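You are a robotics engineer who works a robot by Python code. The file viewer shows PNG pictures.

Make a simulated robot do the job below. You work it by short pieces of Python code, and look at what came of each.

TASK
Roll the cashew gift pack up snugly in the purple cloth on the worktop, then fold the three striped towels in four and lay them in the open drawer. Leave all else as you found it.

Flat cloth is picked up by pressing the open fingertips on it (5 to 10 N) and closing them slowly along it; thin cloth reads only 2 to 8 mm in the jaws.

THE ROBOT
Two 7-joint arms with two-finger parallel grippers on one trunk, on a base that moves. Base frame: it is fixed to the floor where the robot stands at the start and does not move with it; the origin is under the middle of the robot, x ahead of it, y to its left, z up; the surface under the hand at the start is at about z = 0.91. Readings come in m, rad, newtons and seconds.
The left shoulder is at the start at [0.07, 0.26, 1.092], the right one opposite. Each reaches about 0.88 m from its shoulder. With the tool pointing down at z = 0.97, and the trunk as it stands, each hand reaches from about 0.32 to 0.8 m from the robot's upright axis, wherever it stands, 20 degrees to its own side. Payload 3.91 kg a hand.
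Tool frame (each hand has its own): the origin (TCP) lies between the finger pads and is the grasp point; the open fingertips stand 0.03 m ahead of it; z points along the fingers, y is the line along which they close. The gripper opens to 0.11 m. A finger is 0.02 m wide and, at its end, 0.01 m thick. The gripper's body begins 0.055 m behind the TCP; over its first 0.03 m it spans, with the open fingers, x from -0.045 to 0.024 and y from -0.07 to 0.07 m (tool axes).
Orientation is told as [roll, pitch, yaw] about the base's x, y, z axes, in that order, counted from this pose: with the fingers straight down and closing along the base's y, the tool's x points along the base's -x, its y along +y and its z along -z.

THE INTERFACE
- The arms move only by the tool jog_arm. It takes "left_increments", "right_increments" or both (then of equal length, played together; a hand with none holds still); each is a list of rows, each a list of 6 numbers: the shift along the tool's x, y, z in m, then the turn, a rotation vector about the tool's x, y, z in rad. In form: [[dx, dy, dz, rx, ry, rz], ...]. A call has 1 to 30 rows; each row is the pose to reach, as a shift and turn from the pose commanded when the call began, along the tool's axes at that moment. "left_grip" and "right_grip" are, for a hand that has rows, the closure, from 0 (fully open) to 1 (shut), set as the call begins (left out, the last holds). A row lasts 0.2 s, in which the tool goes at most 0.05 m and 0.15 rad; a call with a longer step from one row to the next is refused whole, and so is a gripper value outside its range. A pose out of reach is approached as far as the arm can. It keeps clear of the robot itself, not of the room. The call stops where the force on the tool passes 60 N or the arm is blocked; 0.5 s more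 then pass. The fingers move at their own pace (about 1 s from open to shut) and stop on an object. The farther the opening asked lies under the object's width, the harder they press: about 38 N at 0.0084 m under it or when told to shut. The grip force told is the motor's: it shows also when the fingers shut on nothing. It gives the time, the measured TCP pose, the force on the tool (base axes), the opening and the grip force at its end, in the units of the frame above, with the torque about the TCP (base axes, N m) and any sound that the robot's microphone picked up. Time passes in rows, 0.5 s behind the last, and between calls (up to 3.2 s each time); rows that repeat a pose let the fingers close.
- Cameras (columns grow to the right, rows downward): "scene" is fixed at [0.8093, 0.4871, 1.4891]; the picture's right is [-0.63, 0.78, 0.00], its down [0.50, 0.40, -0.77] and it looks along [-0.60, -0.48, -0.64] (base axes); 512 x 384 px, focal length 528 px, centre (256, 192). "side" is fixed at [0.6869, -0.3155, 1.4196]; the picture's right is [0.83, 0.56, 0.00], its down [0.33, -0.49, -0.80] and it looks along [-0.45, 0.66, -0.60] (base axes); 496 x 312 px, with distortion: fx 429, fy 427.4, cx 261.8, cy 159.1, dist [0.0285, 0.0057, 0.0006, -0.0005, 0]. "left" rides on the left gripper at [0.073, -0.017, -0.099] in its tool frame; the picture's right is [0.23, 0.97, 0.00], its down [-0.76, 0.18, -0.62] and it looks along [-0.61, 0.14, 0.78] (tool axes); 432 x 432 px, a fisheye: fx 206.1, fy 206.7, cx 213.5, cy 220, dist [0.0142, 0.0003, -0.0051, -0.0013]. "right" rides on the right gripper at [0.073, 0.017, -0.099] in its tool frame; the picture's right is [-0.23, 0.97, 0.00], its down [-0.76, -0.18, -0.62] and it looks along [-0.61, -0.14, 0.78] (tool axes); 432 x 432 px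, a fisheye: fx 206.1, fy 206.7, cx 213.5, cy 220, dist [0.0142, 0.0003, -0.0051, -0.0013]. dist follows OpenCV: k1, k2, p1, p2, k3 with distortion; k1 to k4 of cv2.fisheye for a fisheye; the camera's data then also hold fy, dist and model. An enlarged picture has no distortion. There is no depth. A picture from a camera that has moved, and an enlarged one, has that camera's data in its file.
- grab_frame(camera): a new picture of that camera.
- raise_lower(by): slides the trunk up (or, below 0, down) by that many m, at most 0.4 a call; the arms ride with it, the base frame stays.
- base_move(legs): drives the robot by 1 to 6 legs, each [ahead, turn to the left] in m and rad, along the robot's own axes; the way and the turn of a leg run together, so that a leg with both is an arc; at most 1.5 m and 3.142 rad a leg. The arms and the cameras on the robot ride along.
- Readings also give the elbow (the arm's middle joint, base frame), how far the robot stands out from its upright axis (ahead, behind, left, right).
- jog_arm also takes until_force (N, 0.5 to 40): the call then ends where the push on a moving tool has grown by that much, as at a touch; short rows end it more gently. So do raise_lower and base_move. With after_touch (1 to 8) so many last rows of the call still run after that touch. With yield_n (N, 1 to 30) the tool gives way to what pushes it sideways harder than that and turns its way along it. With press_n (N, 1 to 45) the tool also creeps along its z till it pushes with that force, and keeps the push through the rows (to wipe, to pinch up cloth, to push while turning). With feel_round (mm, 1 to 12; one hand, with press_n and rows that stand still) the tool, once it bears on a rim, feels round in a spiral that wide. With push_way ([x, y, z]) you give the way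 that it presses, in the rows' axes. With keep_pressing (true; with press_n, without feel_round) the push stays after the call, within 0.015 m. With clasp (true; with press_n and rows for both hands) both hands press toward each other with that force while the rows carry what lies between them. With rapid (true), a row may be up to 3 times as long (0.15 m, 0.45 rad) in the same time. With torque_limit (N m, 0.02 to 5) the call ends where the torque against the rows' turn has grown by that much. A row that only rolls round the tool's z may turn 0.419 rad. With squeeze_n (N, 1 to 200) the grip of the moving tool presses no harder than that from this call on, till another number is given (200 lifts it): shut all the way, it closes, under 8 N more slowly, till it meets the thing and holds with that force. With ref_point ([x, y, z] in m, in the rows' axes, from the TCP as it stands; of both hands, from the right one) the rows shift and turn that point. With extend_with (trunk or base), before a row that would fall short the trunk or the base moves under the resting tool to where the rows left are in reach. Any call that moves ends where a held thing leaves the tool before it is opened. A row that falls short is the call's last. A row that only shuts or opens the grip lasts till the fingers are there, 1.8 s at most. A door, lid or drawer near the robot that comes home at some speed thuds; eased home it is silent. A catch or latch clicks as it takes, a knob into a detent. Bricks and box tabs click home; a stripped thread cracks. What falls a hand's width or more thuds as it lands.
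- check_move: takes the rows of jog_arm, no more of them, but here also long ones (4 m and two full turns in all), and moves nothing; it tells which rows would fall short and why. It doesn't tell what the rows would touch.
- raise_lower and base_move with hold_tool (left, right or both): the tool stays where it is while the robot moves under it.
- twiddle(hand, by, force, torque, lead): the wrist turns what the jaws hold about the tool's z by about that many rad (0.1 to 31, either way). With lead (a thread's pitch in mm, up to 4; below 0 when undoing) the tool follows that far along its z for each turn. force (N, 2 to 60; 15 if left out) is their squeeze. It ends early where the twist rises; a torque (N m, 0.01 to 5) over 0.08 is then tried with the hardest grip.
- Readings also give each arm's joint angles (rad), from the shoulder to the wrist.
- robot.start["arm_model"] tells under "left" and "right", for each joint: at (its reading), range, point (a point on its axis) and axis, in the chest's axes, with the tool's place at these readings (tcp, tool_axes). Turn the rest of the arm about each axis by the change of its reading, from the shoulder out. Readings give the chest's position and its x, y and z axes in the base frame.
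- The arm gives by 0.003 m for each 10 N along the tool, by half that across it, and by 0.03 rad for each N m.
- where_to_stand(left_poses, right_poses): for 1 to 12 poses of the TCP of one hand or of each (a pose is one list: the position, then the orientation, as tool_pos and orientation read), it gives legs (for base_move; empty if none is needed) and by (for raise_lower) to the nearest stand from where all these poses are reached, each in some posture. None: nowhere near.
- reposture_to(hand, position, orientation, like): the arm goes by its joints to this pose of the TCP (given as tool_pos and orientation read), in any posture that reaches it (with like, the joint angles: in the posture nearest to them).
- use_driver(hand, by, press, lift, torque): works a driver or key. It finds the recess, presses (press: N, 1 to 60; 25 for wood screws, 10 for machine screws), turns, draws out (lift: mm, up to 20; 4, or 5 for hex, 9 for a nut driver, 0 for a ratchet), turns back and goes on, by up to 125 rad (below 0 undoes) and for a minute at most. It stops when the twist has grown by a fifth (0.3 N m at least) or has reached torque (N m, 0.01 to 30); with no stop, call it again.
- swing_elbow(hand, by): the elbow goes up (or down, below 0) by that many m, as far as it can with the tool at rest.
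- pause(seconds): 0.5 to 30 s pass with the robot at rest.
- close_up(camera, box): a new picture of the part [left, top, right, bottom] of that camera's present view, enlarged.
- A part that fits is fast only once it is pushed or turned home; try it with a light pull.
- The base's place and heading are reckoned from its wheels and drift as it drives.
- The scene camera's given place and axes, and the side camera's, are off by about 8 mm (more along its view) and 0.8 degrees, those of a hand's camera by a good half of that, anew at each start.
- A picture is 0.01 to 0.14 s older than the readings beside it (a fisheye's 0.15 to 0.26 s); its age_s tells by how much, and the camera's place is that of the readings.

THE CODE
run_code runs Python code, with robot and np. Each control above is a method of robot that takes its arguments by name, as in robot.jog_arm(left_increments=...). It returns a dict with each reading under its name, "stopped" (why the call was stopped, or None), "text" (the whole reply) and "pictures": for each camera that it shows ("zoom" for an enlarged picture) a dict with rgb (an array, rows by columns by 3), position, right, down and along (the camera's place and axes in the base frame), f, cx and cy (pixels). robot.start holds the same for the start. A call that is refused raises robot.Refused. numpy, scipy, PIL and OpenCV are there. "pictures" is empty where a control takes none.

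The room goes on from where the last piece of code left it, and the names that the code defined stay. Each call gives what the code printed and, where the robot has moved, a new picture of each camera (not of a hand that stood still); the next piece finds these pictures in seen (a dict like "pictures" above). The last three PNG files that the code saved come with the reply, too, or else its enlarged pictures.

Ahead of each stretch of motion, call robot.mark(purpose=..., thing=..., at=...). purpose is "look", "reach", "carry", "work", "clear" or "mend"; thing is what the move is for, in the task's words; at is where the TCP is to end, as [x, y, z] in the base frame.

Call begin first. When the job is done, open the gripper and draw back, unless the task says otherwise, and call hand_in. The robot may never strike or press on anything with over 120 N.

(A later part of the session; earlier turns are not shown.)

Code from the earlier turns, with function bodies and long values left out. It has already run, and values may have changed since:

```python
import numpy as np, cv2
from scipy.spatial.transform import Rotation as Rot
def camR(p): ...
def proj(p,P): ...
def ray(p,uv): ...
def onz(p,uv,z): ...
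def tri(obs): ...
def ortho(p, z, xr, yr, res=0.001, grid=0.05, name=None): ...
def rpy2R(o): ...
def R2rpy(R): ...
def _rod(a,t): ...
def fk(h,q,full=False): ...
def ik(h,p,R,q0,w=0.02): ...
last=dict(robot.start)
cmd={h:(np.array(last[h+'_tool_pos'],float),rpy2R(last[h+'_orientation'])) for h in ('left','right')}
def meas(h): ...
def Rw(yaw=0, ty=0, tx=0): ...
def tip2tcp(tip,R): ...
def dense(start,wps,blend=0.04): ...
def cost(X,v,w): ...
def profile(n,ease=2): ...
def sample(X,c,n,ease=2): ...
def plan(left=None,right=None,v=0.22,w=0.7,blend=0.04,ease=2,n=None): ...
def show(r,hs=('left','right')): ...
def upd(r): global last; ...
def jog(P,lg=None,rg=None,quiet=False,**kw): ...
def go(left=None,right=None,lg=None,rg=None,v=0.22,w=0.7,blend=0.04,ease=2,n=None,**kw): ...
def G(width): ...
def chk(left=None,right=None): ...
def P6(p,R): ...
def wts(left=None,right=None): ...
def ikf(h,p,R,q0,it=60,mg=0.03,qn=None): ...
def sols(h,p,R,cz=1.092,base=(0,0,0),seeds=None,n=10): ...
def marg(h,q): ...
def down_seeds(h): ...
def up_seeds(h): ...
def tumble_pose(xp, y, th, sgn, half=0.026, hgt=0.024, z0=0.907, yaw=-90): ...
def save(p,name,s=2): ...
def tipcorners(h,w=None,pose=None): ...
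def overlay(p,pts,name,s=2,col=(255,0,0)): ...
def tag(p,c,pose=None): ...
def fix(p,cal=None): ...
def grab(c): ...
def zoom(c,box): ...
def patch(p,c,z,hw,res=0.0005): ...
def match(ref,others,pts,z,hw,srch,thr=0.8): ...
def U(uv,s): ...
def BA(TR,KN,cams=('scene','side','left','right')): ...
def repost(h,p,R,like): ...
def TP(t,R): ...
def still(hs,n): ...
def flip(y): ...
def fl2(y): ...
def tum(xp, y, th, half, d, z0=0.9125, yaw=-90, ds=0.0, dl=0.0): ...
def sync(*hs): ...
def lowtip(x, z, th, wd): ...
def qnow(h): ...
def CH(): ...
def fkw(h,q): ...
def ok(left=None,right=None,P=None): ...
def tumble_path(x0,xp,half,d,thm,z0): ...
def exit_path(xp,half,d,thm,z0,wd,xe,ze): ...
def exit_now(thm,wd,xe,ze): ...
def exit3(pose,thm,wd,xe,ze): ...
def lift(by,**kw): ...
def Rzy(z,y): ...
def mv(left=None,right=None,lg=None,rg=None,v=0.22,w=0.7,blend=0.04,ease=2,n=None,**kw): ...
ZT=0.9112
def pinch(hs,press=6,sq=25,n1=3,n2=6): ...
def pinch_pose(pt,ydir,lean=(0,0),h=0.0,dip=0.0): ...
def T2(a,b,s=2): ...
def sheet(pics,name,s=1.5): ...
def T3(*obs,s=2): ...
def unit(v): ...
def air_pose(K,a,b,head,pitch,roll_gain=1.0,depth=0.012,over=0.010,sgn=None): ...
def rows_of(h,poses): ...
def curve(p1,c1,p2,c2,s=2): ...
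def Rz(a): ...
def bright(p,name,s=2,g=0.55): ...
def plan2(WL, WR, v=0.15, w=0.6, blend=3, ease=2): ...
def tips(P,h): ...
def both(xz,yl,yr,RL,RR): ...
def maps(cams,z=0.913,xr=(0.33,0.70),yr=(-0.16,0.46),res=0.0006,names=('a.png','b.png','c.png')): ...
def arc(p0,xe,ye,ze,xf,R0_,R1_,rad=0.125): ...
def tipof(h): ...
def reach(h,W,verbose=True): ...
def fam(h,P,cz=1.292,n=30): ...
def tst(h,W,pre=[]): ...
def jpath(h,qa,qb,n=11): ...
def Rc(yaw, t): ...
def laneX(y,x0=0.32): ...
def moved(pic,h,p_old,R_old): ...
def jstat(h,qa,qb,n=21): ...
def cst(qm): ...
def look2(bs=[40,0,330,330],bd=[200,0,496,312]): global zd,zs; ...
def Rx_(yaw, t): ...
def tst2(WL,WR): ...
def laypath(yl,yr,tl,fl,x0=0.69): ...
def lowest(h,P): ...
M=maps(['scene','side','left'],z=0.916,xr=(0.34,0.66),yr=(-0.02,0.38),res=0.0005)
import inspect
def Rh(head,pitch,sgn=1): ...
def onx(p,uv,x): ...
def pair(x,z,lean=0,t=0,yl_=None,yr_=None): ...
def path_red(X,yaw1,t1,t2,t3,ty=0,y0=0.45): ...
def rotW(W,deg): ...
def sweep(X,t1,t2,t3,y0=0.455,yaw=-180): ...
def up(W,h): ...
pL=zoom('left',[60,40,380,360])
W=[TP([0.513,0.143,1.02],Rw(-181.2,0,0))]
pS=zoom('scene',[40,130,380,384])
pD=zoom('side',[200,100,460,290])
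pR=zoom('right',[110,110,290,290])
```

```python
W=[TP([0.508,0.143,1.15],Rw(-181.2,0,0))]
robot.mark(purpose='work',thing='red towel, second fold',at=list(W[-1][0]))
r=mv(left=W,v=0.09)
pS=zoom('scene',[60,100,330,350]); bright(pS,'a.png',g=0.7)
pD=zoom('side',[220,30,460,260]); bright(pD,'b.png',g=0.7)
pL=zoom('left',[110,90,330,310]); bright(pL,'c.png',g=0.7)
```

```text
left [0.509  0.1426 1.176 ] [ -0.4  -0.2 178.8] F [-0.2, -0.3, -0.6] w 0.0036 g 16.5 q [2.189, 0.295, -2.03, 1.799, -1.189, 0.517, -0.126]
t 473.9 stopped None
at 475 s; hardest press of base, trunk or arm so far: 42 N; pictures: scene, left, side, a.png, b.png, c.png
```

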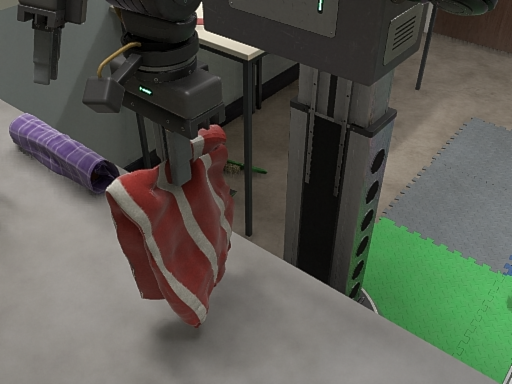

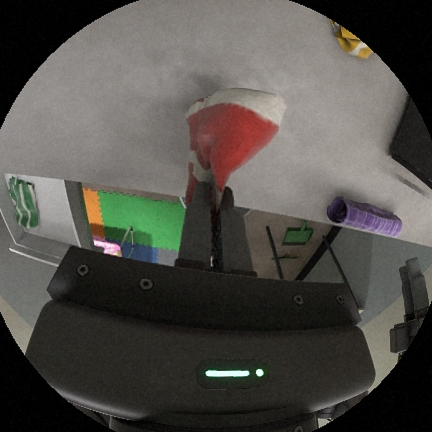

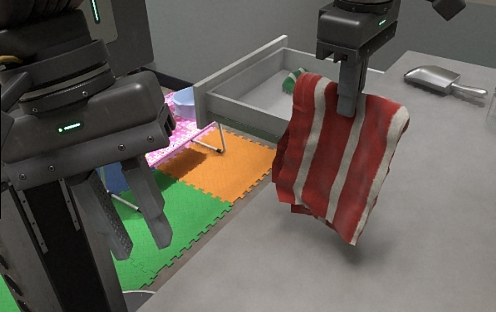

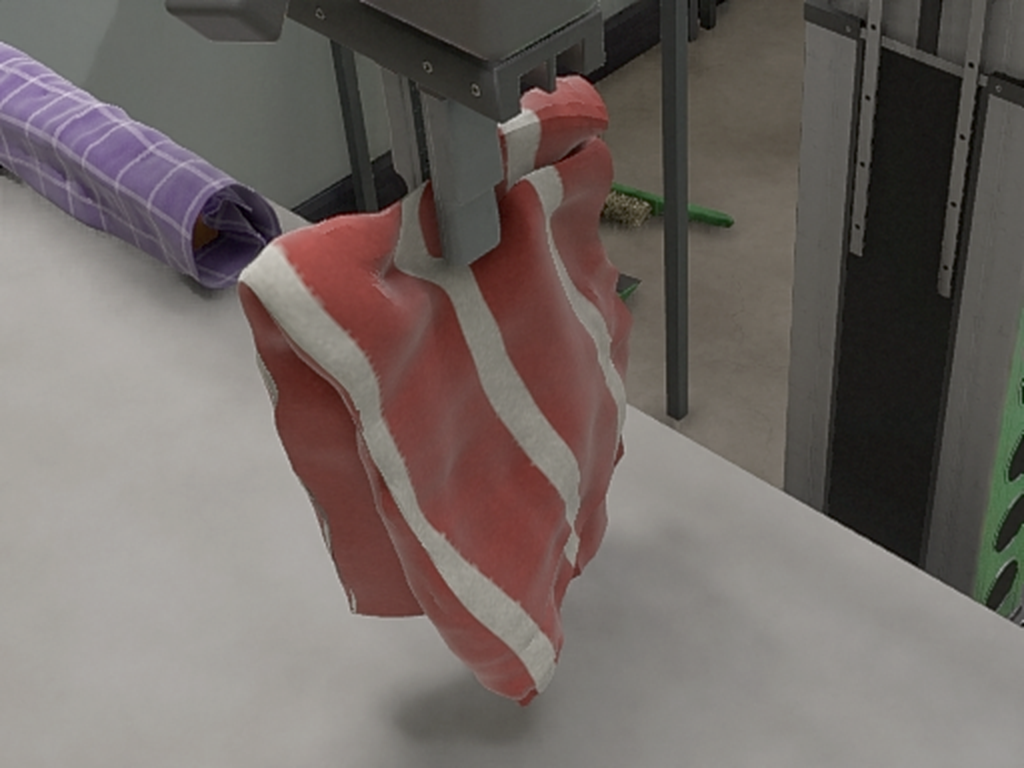

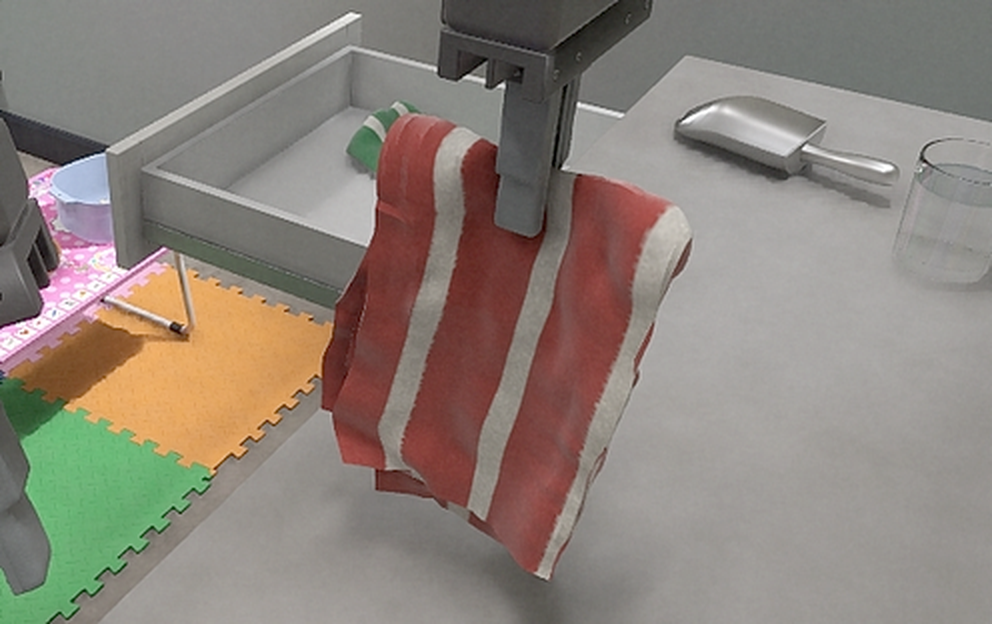

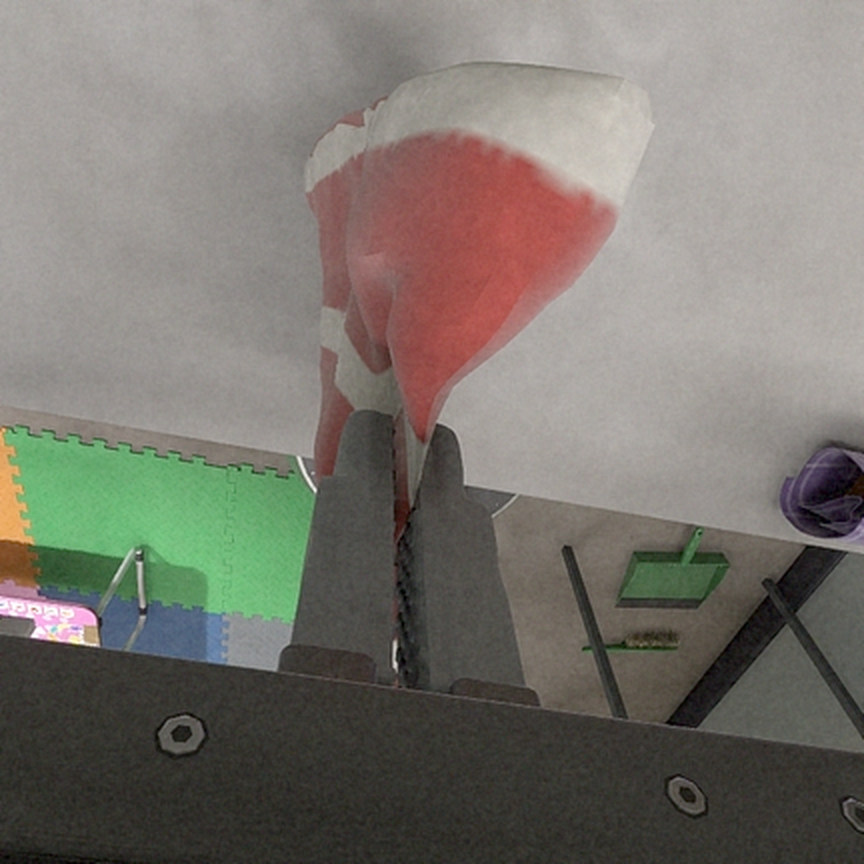

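```python
T3((pS,(527,703)),(pD,(548,578)))
print(last['right_elbow'],last['left_elbow'],last['robot x, y, heading'])
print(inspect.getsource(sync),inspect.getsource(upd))
M35=Rot.from_euler('z',35,degrees=True).as_matrix()
robot.mark(purpose='carry',thing='red towel',at=list(M35@cmd['left'][0]))
r=robot.base_move(legs=[[0,float(np.radians(35))]]); upd(r); sync(); print(r['text'])
```

```text
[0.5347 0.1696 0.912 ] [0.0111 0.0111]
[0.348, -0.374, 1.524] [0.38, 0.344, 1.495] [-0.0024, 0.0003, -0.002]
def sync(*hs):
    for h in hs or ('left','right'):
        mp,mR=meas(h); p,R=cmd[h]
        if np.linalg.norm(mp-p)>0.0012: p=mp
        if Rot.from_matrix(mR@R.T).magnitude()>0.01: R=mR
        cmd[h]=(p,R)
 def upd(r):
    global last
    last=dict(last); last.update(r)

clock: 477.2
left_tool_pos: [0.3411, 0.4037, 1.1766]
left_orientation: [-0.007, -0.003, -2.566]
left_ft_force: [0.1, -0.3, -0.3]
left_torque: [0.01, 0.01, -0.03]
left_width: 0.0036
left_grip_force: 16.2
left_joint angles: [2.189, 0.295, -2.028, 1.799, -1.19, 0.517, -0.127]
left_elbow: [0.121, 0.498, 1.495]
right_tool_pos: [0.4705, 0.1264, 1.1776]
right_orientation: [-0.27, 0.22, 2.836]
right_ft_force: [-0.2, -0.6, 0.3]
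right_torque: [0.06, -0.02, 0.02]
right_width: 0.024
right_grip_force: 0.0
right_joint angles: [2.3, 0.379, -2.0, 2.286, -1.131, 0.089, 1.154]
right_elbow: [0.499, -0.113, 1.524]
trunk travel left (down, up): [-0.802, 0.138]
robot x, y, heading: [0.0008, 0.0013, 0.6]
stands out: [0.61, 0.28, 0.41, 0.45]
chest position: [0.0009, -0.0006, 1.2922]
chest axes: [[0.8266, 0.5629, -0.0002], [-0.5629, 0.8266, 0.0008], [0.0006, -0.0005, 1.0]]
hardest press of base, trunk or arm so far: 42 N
at 477 s; hardest press of base, trunk or arm so far: 42 N; pictures: scene, right, left, side
```

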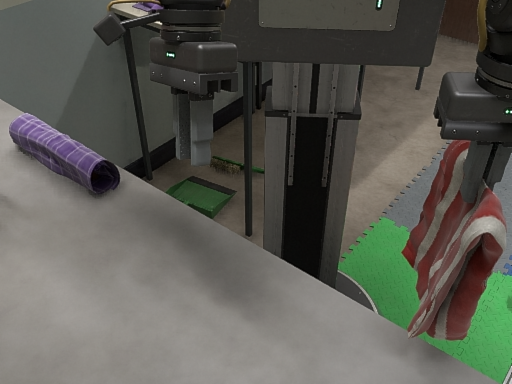

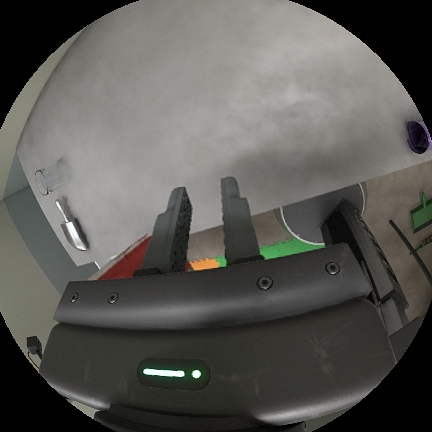

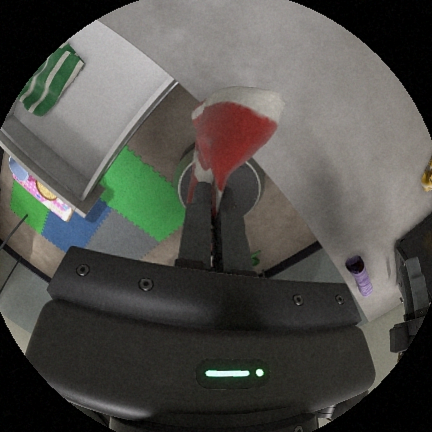

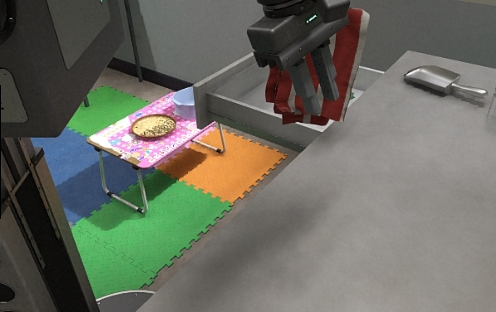

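```python
pL=grab('left')
ortho(pL,0.84,(-0.15,0.45),(0.42,1.0),0.0007,0.05,'a.png')
ortho(pL,0.785,(-0.15,0.45),(0.42,1.0),0.0007,0.05,'b.png')
pS=zoom('scene',[340,120,512,360]); pD=zoom('side',[230,0,400,140]); bright(pD,'c.png',g=0.7)
```

```text
at 481 s; hardest press of base, trunk or arm so far: 42 N; pictures: a.png, b.png, c.png
```

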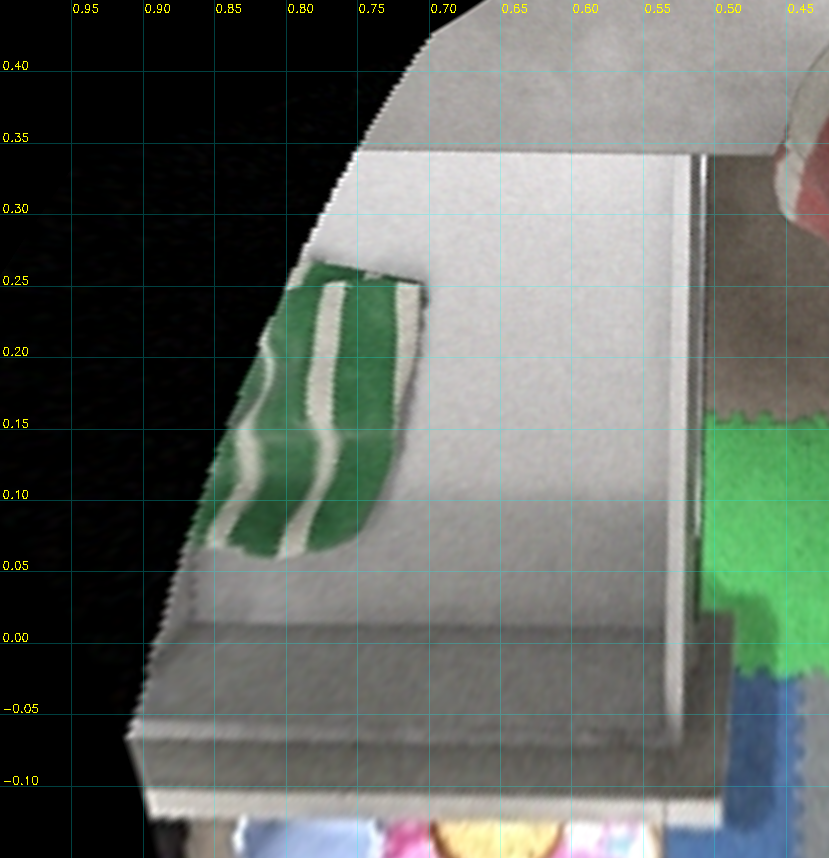

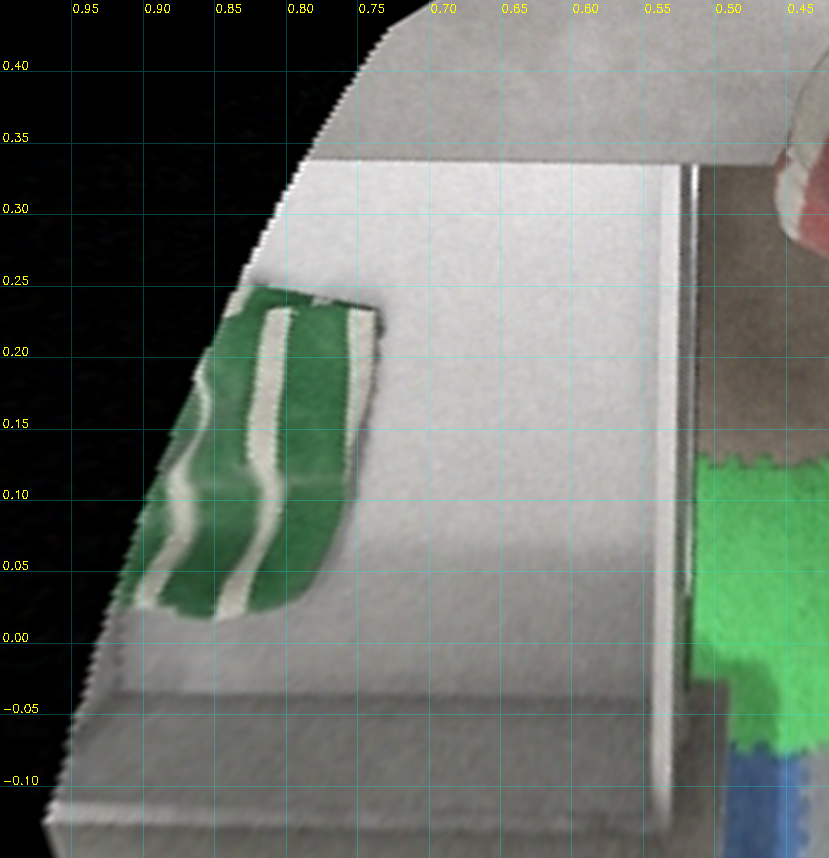

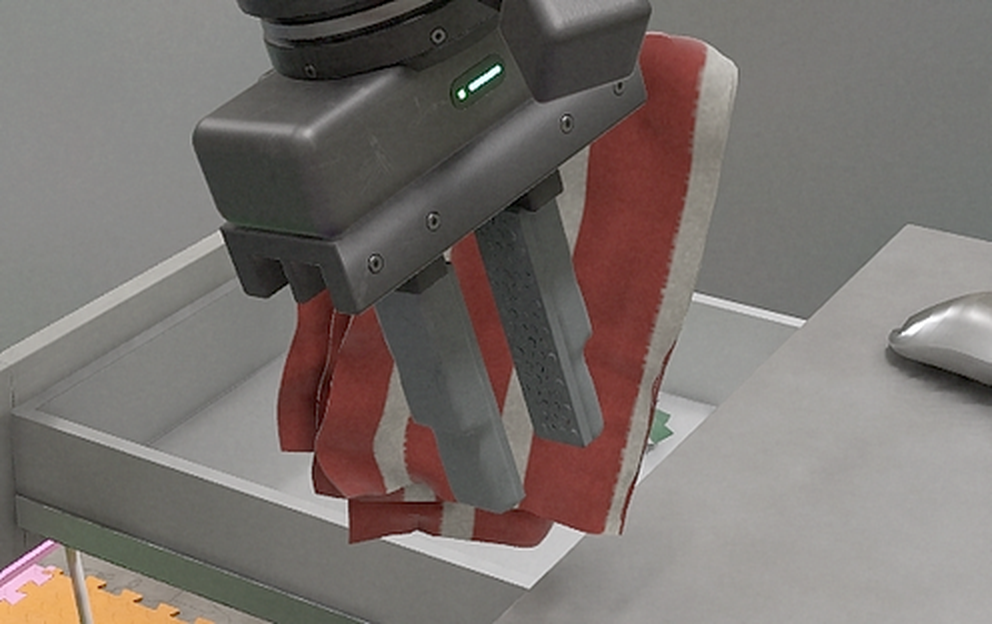

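```python
X=0.05
def Wsweep(X,t1,t3,yaw=-180):
    return [TP([0.22,0.44,1.12],Rw(yaw+15,0,-t1*0.6)),TP([X+0.03,0.455,1.05],Rw(yaw,0,-t1)),TP([X,0.455,1.01],Rw(yaw,0,-t1)),TP([X,0.46,0.965],Rw(yaw,0,-t1)),TP([X,0.55,0.955],Rw(yaw,0,-t1)),
            TP([X,0.63,0.915],Rw(yaw,0,-t1)),TP([X,0.70,0.865],Rw(yaw,0,-t3)),TP([X,0.745,0.822],Rw(yaw,0,-t3)),TP([X,0.762,0.802],Rw(yaw,0,-t3))]
for t1,t3 in ((20,20),(18,18),(20,16),(15,15)):
    W=Wsweep(X,t1,t3); P=plan(left=W,v=0.11,w=0.5,blend=0.025)
    if ok(P=P): break
else: raise RuntimeError
print(t1,t3,len(P['left']))
P1=plan(left=W[:4],v=0.12,w=0.5,blend=0.025,ease=3)
robot.mark(purpose='carry',thing='red towel',at=list(W[3][0]))
r=jog(P1)
pD=zoom('side',[150,0,400,200]); bright(pD,'a.png',g=0.7)
pL=zoom('left',[60,40,380,360]); bright(pL,'b.png',g=0.7)
```

```text
20 20 36
left [0.0493 0.4709 0.9926] [ 20.   0. 180.] F [0.5, -0.4, 0.4] w 0.0036 g 16.6 q [1.871, 1.246, -2.169, 2.33, -1.129, 0.173, -1.133]
t 485.0 stopped None
at 486 s; hardest press of base, trunk or arm so far: 42 N; pictures: scene, left, side, a.png, b.png
```

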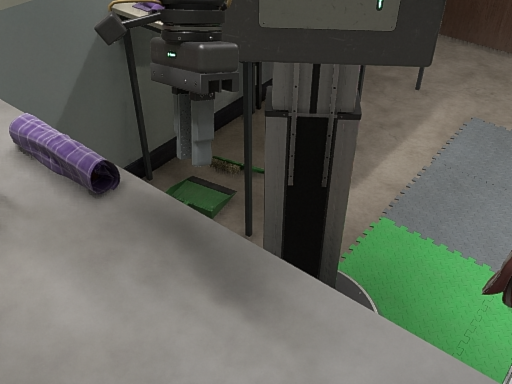

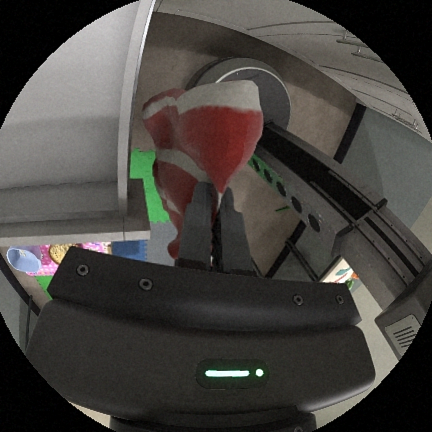

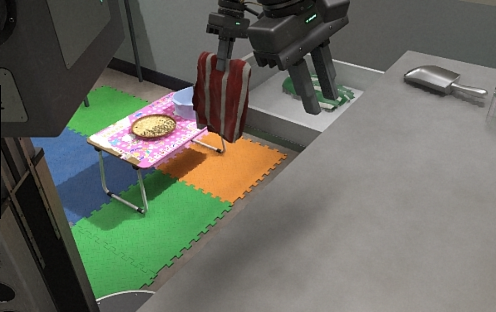

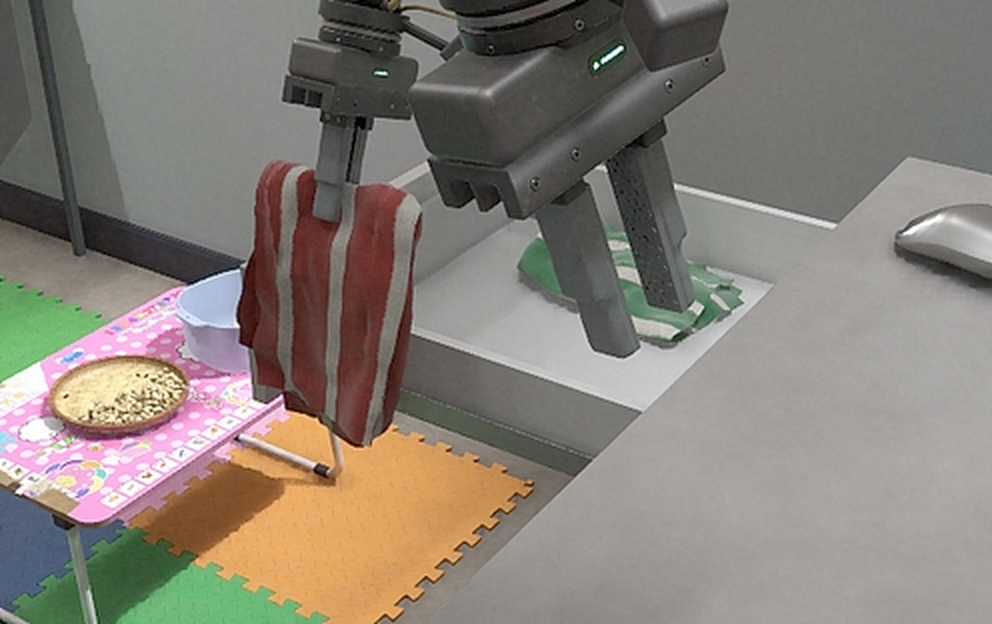

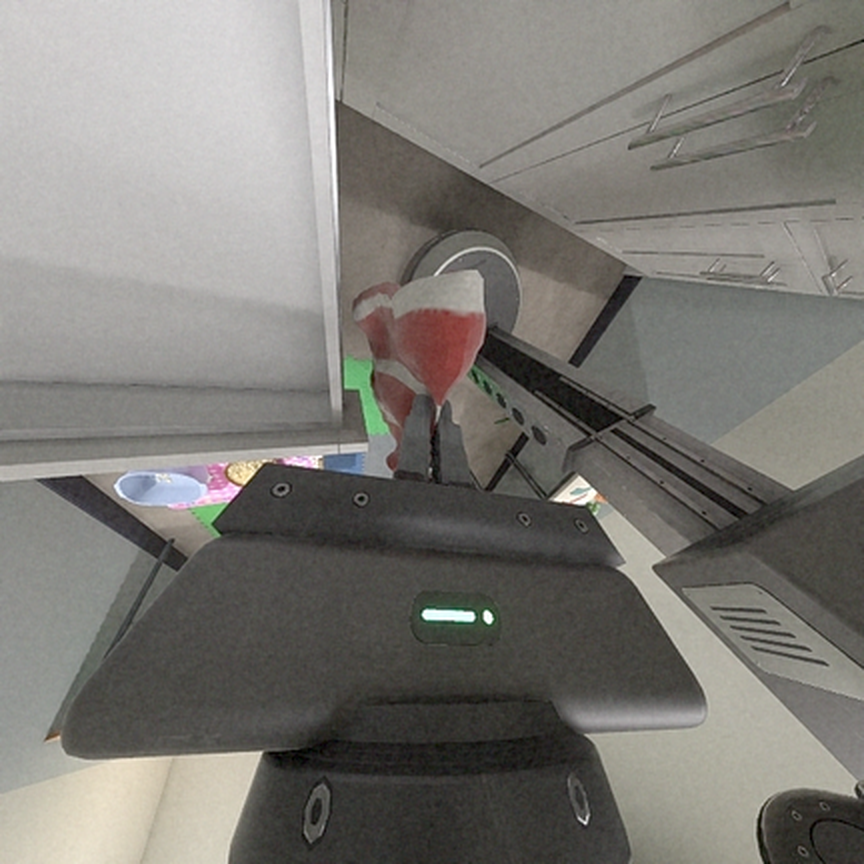

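```python
def ony(p,uv,y):
    a=onz(p,uv,0.5); c=np.array(p['position']); return c+(a-c)*(y-c[1])/(a[1]-c[1])
for uv,y in [((238,310),0.465),((255,398),0.465),((360,446),0.44),((422,210),0.44),((326,220),0.455),((258,175),0.46)]: print(uv,ony(pD,U(uv,2),y))
xmin=ony(pD,U((238,310),2),0.465)[0]
X2=max(0.05,0.05+(-0.04-xmin)); print(X2)
W=Wsweep(X2,20,20)[4:]
robot.mark(purpose='carry',thing='red towel, into the drawer',at=list(W[-1][0]))
r=mv(left=W,v=0.11,blend=0.025)
pD=zoom('side',[190,30,370,170]); bright(pD,'a.png',g=0.7)
pL=zoom('left',[110,40,430,330]); bright(pL,'b.png',g=0.7)
```

```text
(238, 310) [-0.0748  0.465   0.8408]
(255, 398) [-0.0639  0.465   0.7519]
(360, 446) [0.0794 0.44   0.7677]
(422, 210) [0.1466 0.44   1.004 ]
(326, 220) [0.0415 0.455  0.9625]
(258, 175) [-0.0326  0.46    0.9805]
0.08484315022927369
left [0.0862 0.7708 0.8297] [ 20.2   0.3 179.8] F [0.8, -0.4, 0.7] w 0.0036 g 16.7 q [1.22, 0.623, -2.574, 0.314, -0.764, 1.216, -1.988]
t 490.2 stopped None
at 490 s; hardest press of base, trunk or arm so far: 42 N; pictures: scene, left, side, a.png, b.png
```

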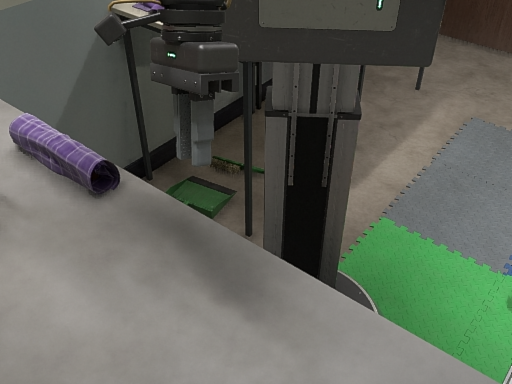

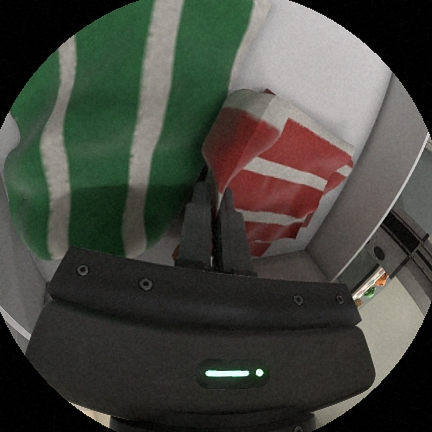

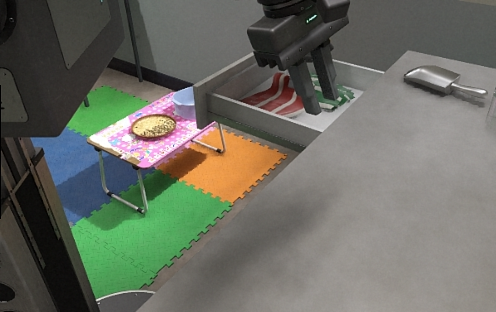

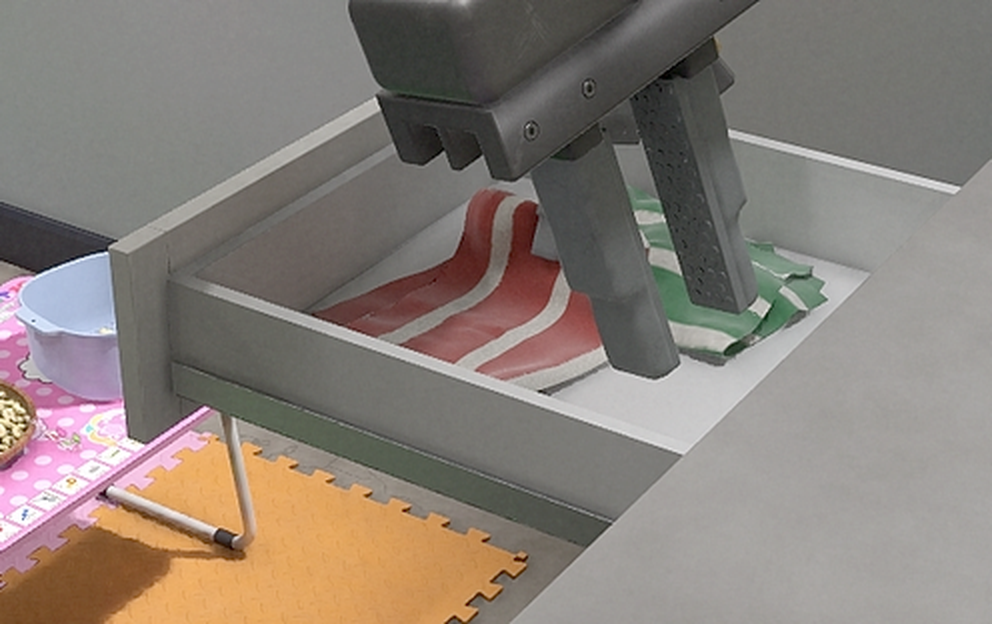

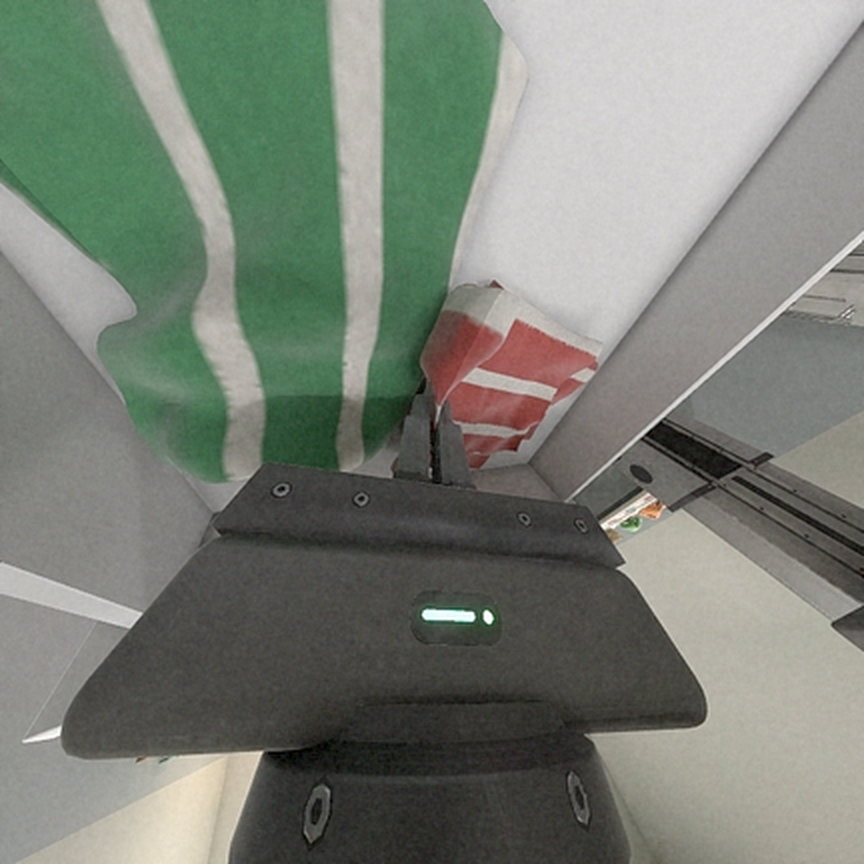

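```python
pL=zoom('left',[200,70,380,280]); bright(pL,'a.png',g=0.7)
ortho(pL,0.772,(-0.1,0.3),(0.5,0.9),0.0005,0.05,'b.png')
ortho(pD,0.775,(-0.1,0.3),(0.5,0.9),0.0005,0.05,'c.png')
```

```text
at 490 s; hardest press of base, trunk or arm so far: 42 N; pictures: a.png, b.png, c.png
```

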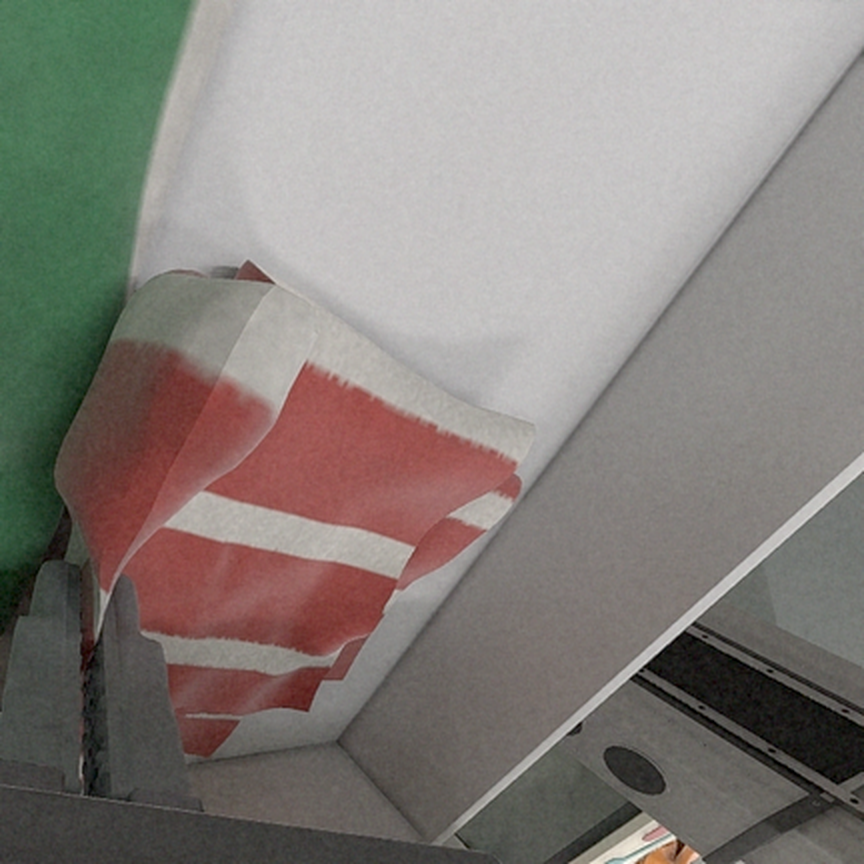

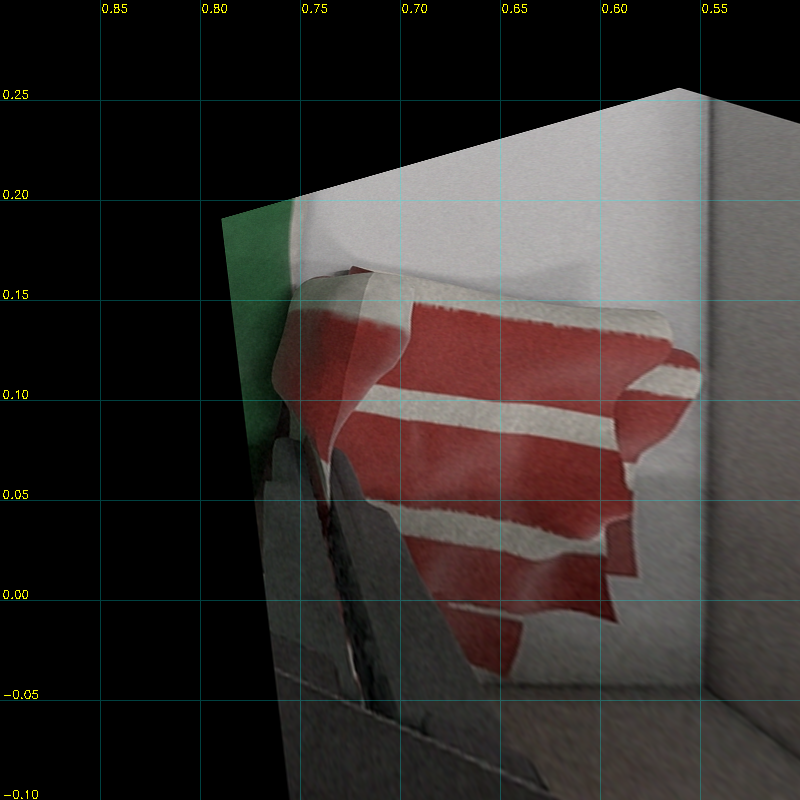

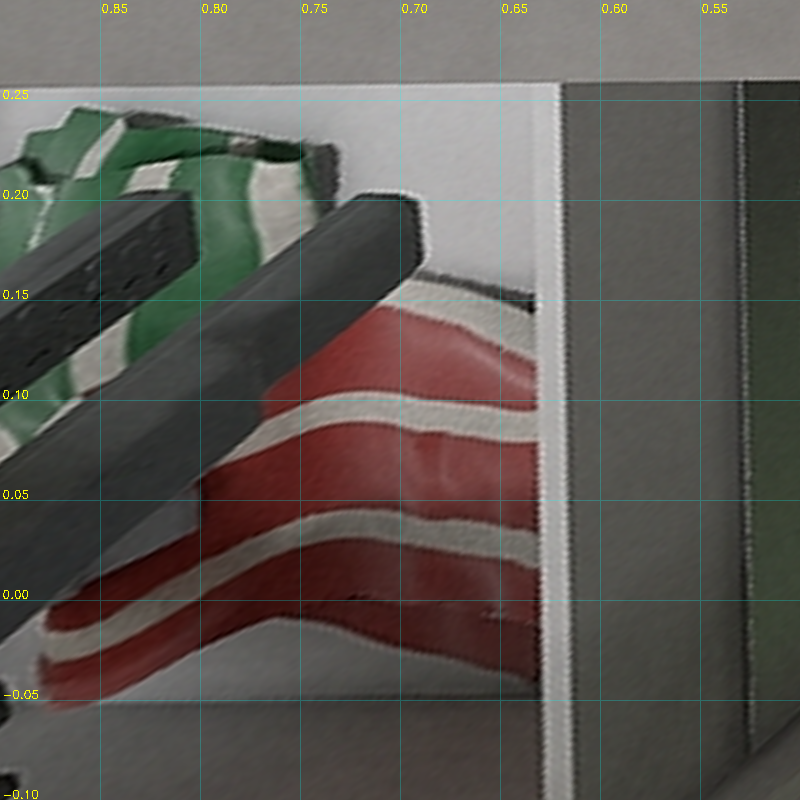

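```python
t=tipof('left'); R=cmd['left'][1]
W=[TP([t[0]-0.022,t[1]+0.002,0.797],R)]
robot.mark(purpose='carry',thing='red towel, into the drawer',at=list(W[-1][0]))
r=mv(left=W,v=0.06,quiet=True)
t=tipof('left')
for dy in (0.028,0.02,0.012):
    W=[TP(t+[0,dy*0.6,0.018],Rw(-180,0,-18)),TP(t+[0,dy,0.06],Rw(-180,0,-14)),TP([0.09,0.74,0.96],Rw(-180,0,-5))]
    P=plan(left=W,v=0.1,blend=0.015,ease=2); P={h:[cmd[h]]*2+P[h] for h in P}
    if ok(P=P): break
robot.mark(purpose='clear',thing='red towel',at=list(W[-1][0]))
r=jog(P,lg=G(0.035))
pL=zoom('left',[60,40,380,300]); bright(pL,'a.png',g=0.7)
pD=zoom('side',[190,30,370,170]); bright(pD,'b.png',g=0.7)
ortho(grab('left'),0.778,(-0.1,0.36),(0.5,0.97),0.0005,0.05,'c.png')
```

```text
left [0.0894 0.7438 0.9893] [   5.1    0.2 -180. ] F [0.3, 0.1, 0.3] w 0.0347 g 0.1 q [1.742, 1.073, -2.028, 1.309, -1.323, 0.241, -1.936]
t 495.1 stopped None
at 495 s; hardest press of base, trunk or arm so far: 42 N; pictures: scene, left, side, a.png, b.png, c.png
```

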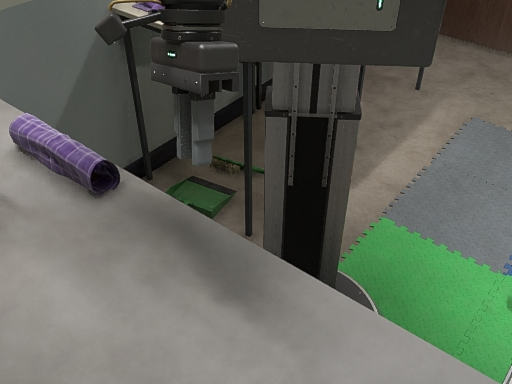

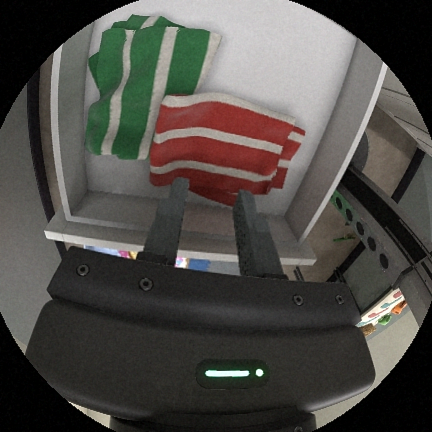

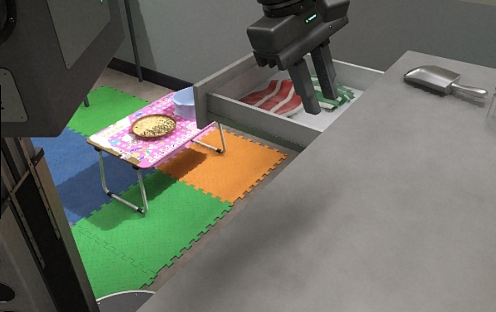

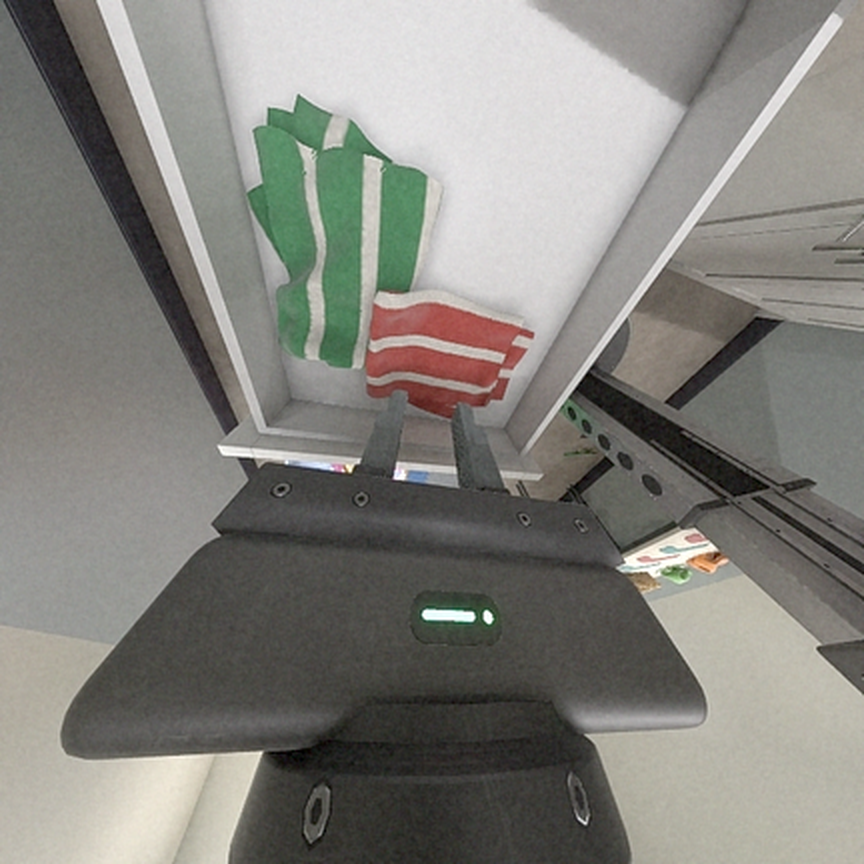

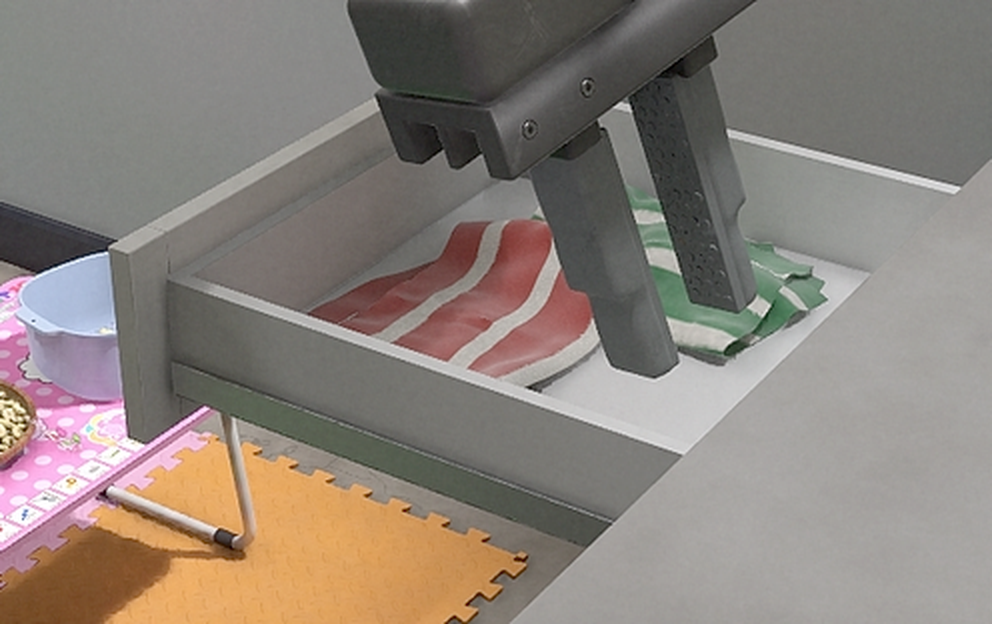

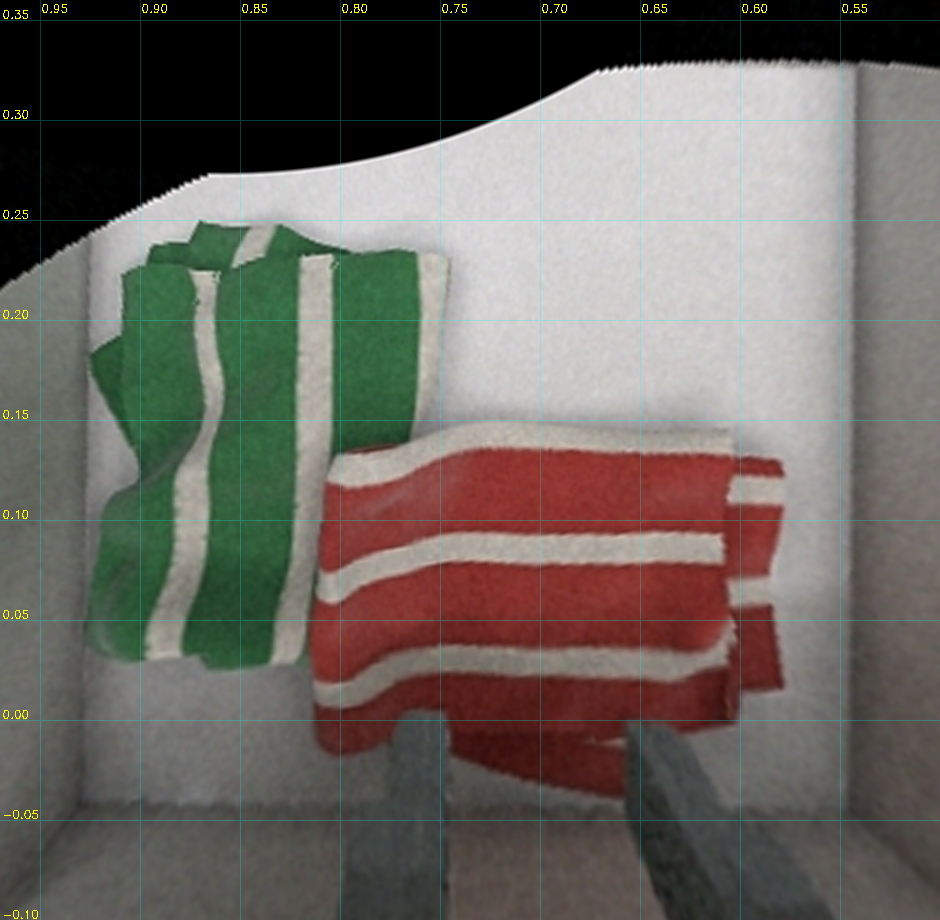

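```python
hd=np.degrees(last['robot x, y, heading'][2]); print(hd)
W=rotW([TP([0.50,0.46,1.08],Rw(-170,0,-20)),TP([0.48,0.36,1.13],Rw(-110,0,-55)),TP([0.47,0.30,1.12],Rw(-90,0,-70))],hd)
robot.mark(purpose='clear',thing='red towel',at=list(W[-1][0]))
r=mv(left=W,v=0.2,w=0.8,lg=G(0.04))
M=Rot.from_euler('z',-hd,degrees=True).as_matrix()
robot.mark(purpose='reach',thing='yellow towel',at=list(M@cmd['right'][0]))
r=robot.base_move(legs=[[0,float(-np.radians(hd))]]); upd(r); sync(); show(r,['left','right']); print(r['robot x, y, heading'])
```

```text
34.262876148823224
Traceback (most recent call last):
  File "code222", line 4, in <module>
    r=mv(left=W,v=0.2,w=0.8,lg=G(0.04))
  File "code49", line 11, in mv
    r=jog(P,lg,rg,**kw)
  File "code7", line 57, in jog
    r=robot.jog_arm(**args,**kw); upd(r); bad=False
Refused: row 3 steps farther than a row can; nothing moved
at 495 s; hardest press of base, trunk or arm so far: 42 N; pictures: scene, side
```

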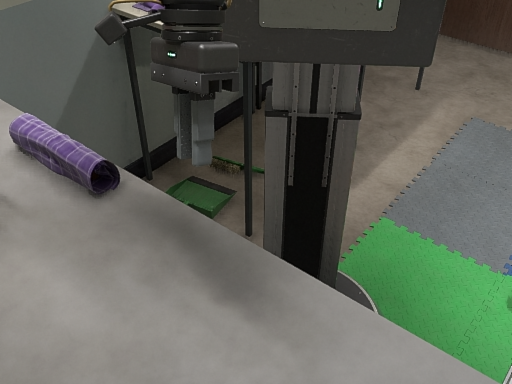

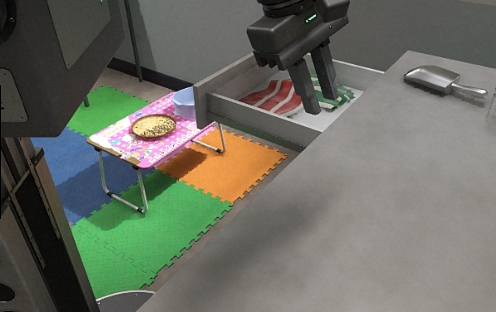

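```python
robot.mark(purpose='clear',thing='red towel',at=list(W[-1][0]))
r=mv(left=W,v=0.2,w=0.7,lg=G(0.04))
M=Rot.from_euler('z',-hd,degrees=True).as_matrix()
robot.mark(purpose='reach',thing='yellow towel',at=list(M@cmd['right'][0]))
r=robot.base_move(legs=[[0,float(-np.radians(hd))]]); upd(r); sync(); show(r,['left','right']); print(r['robot x, y, heading'])
```

```text
left [0.2031 0.5368 1.1301] [ -0.6 -70.4 -55.3] F [1.9, 0.6, 2.3] w 0.0396 g 0.1 q [1.468, 1.295, -1.609, 1.772, -0.602, 0.963, 0.913]
t 499.6 stopped None
left [0.465  0.3353 1.1301] [ -0.4 -70.3 -89.1] F [1.5, -0.7, 2.5] w 0.0396 g 0.0 q [1.466, 1.295, -1.609, 1.773, -0.602, 0.962, 0.911]
right [ 0.4623 -0.1534  1.1775] [-15.5  12.6 129. ] F [-0.1, -0.5, -0.1] w 0.024 g 0.1 q [2.299, 0.379, -2.0, 2.286, -1.131, 0.089, 1.154]
t 502.1 stopped None
[0.0021, -0.0007, 0.015]
at 502 s; hardest press of base, trunk or arm so far: 42 N; pictures: scene, right, left, side
```

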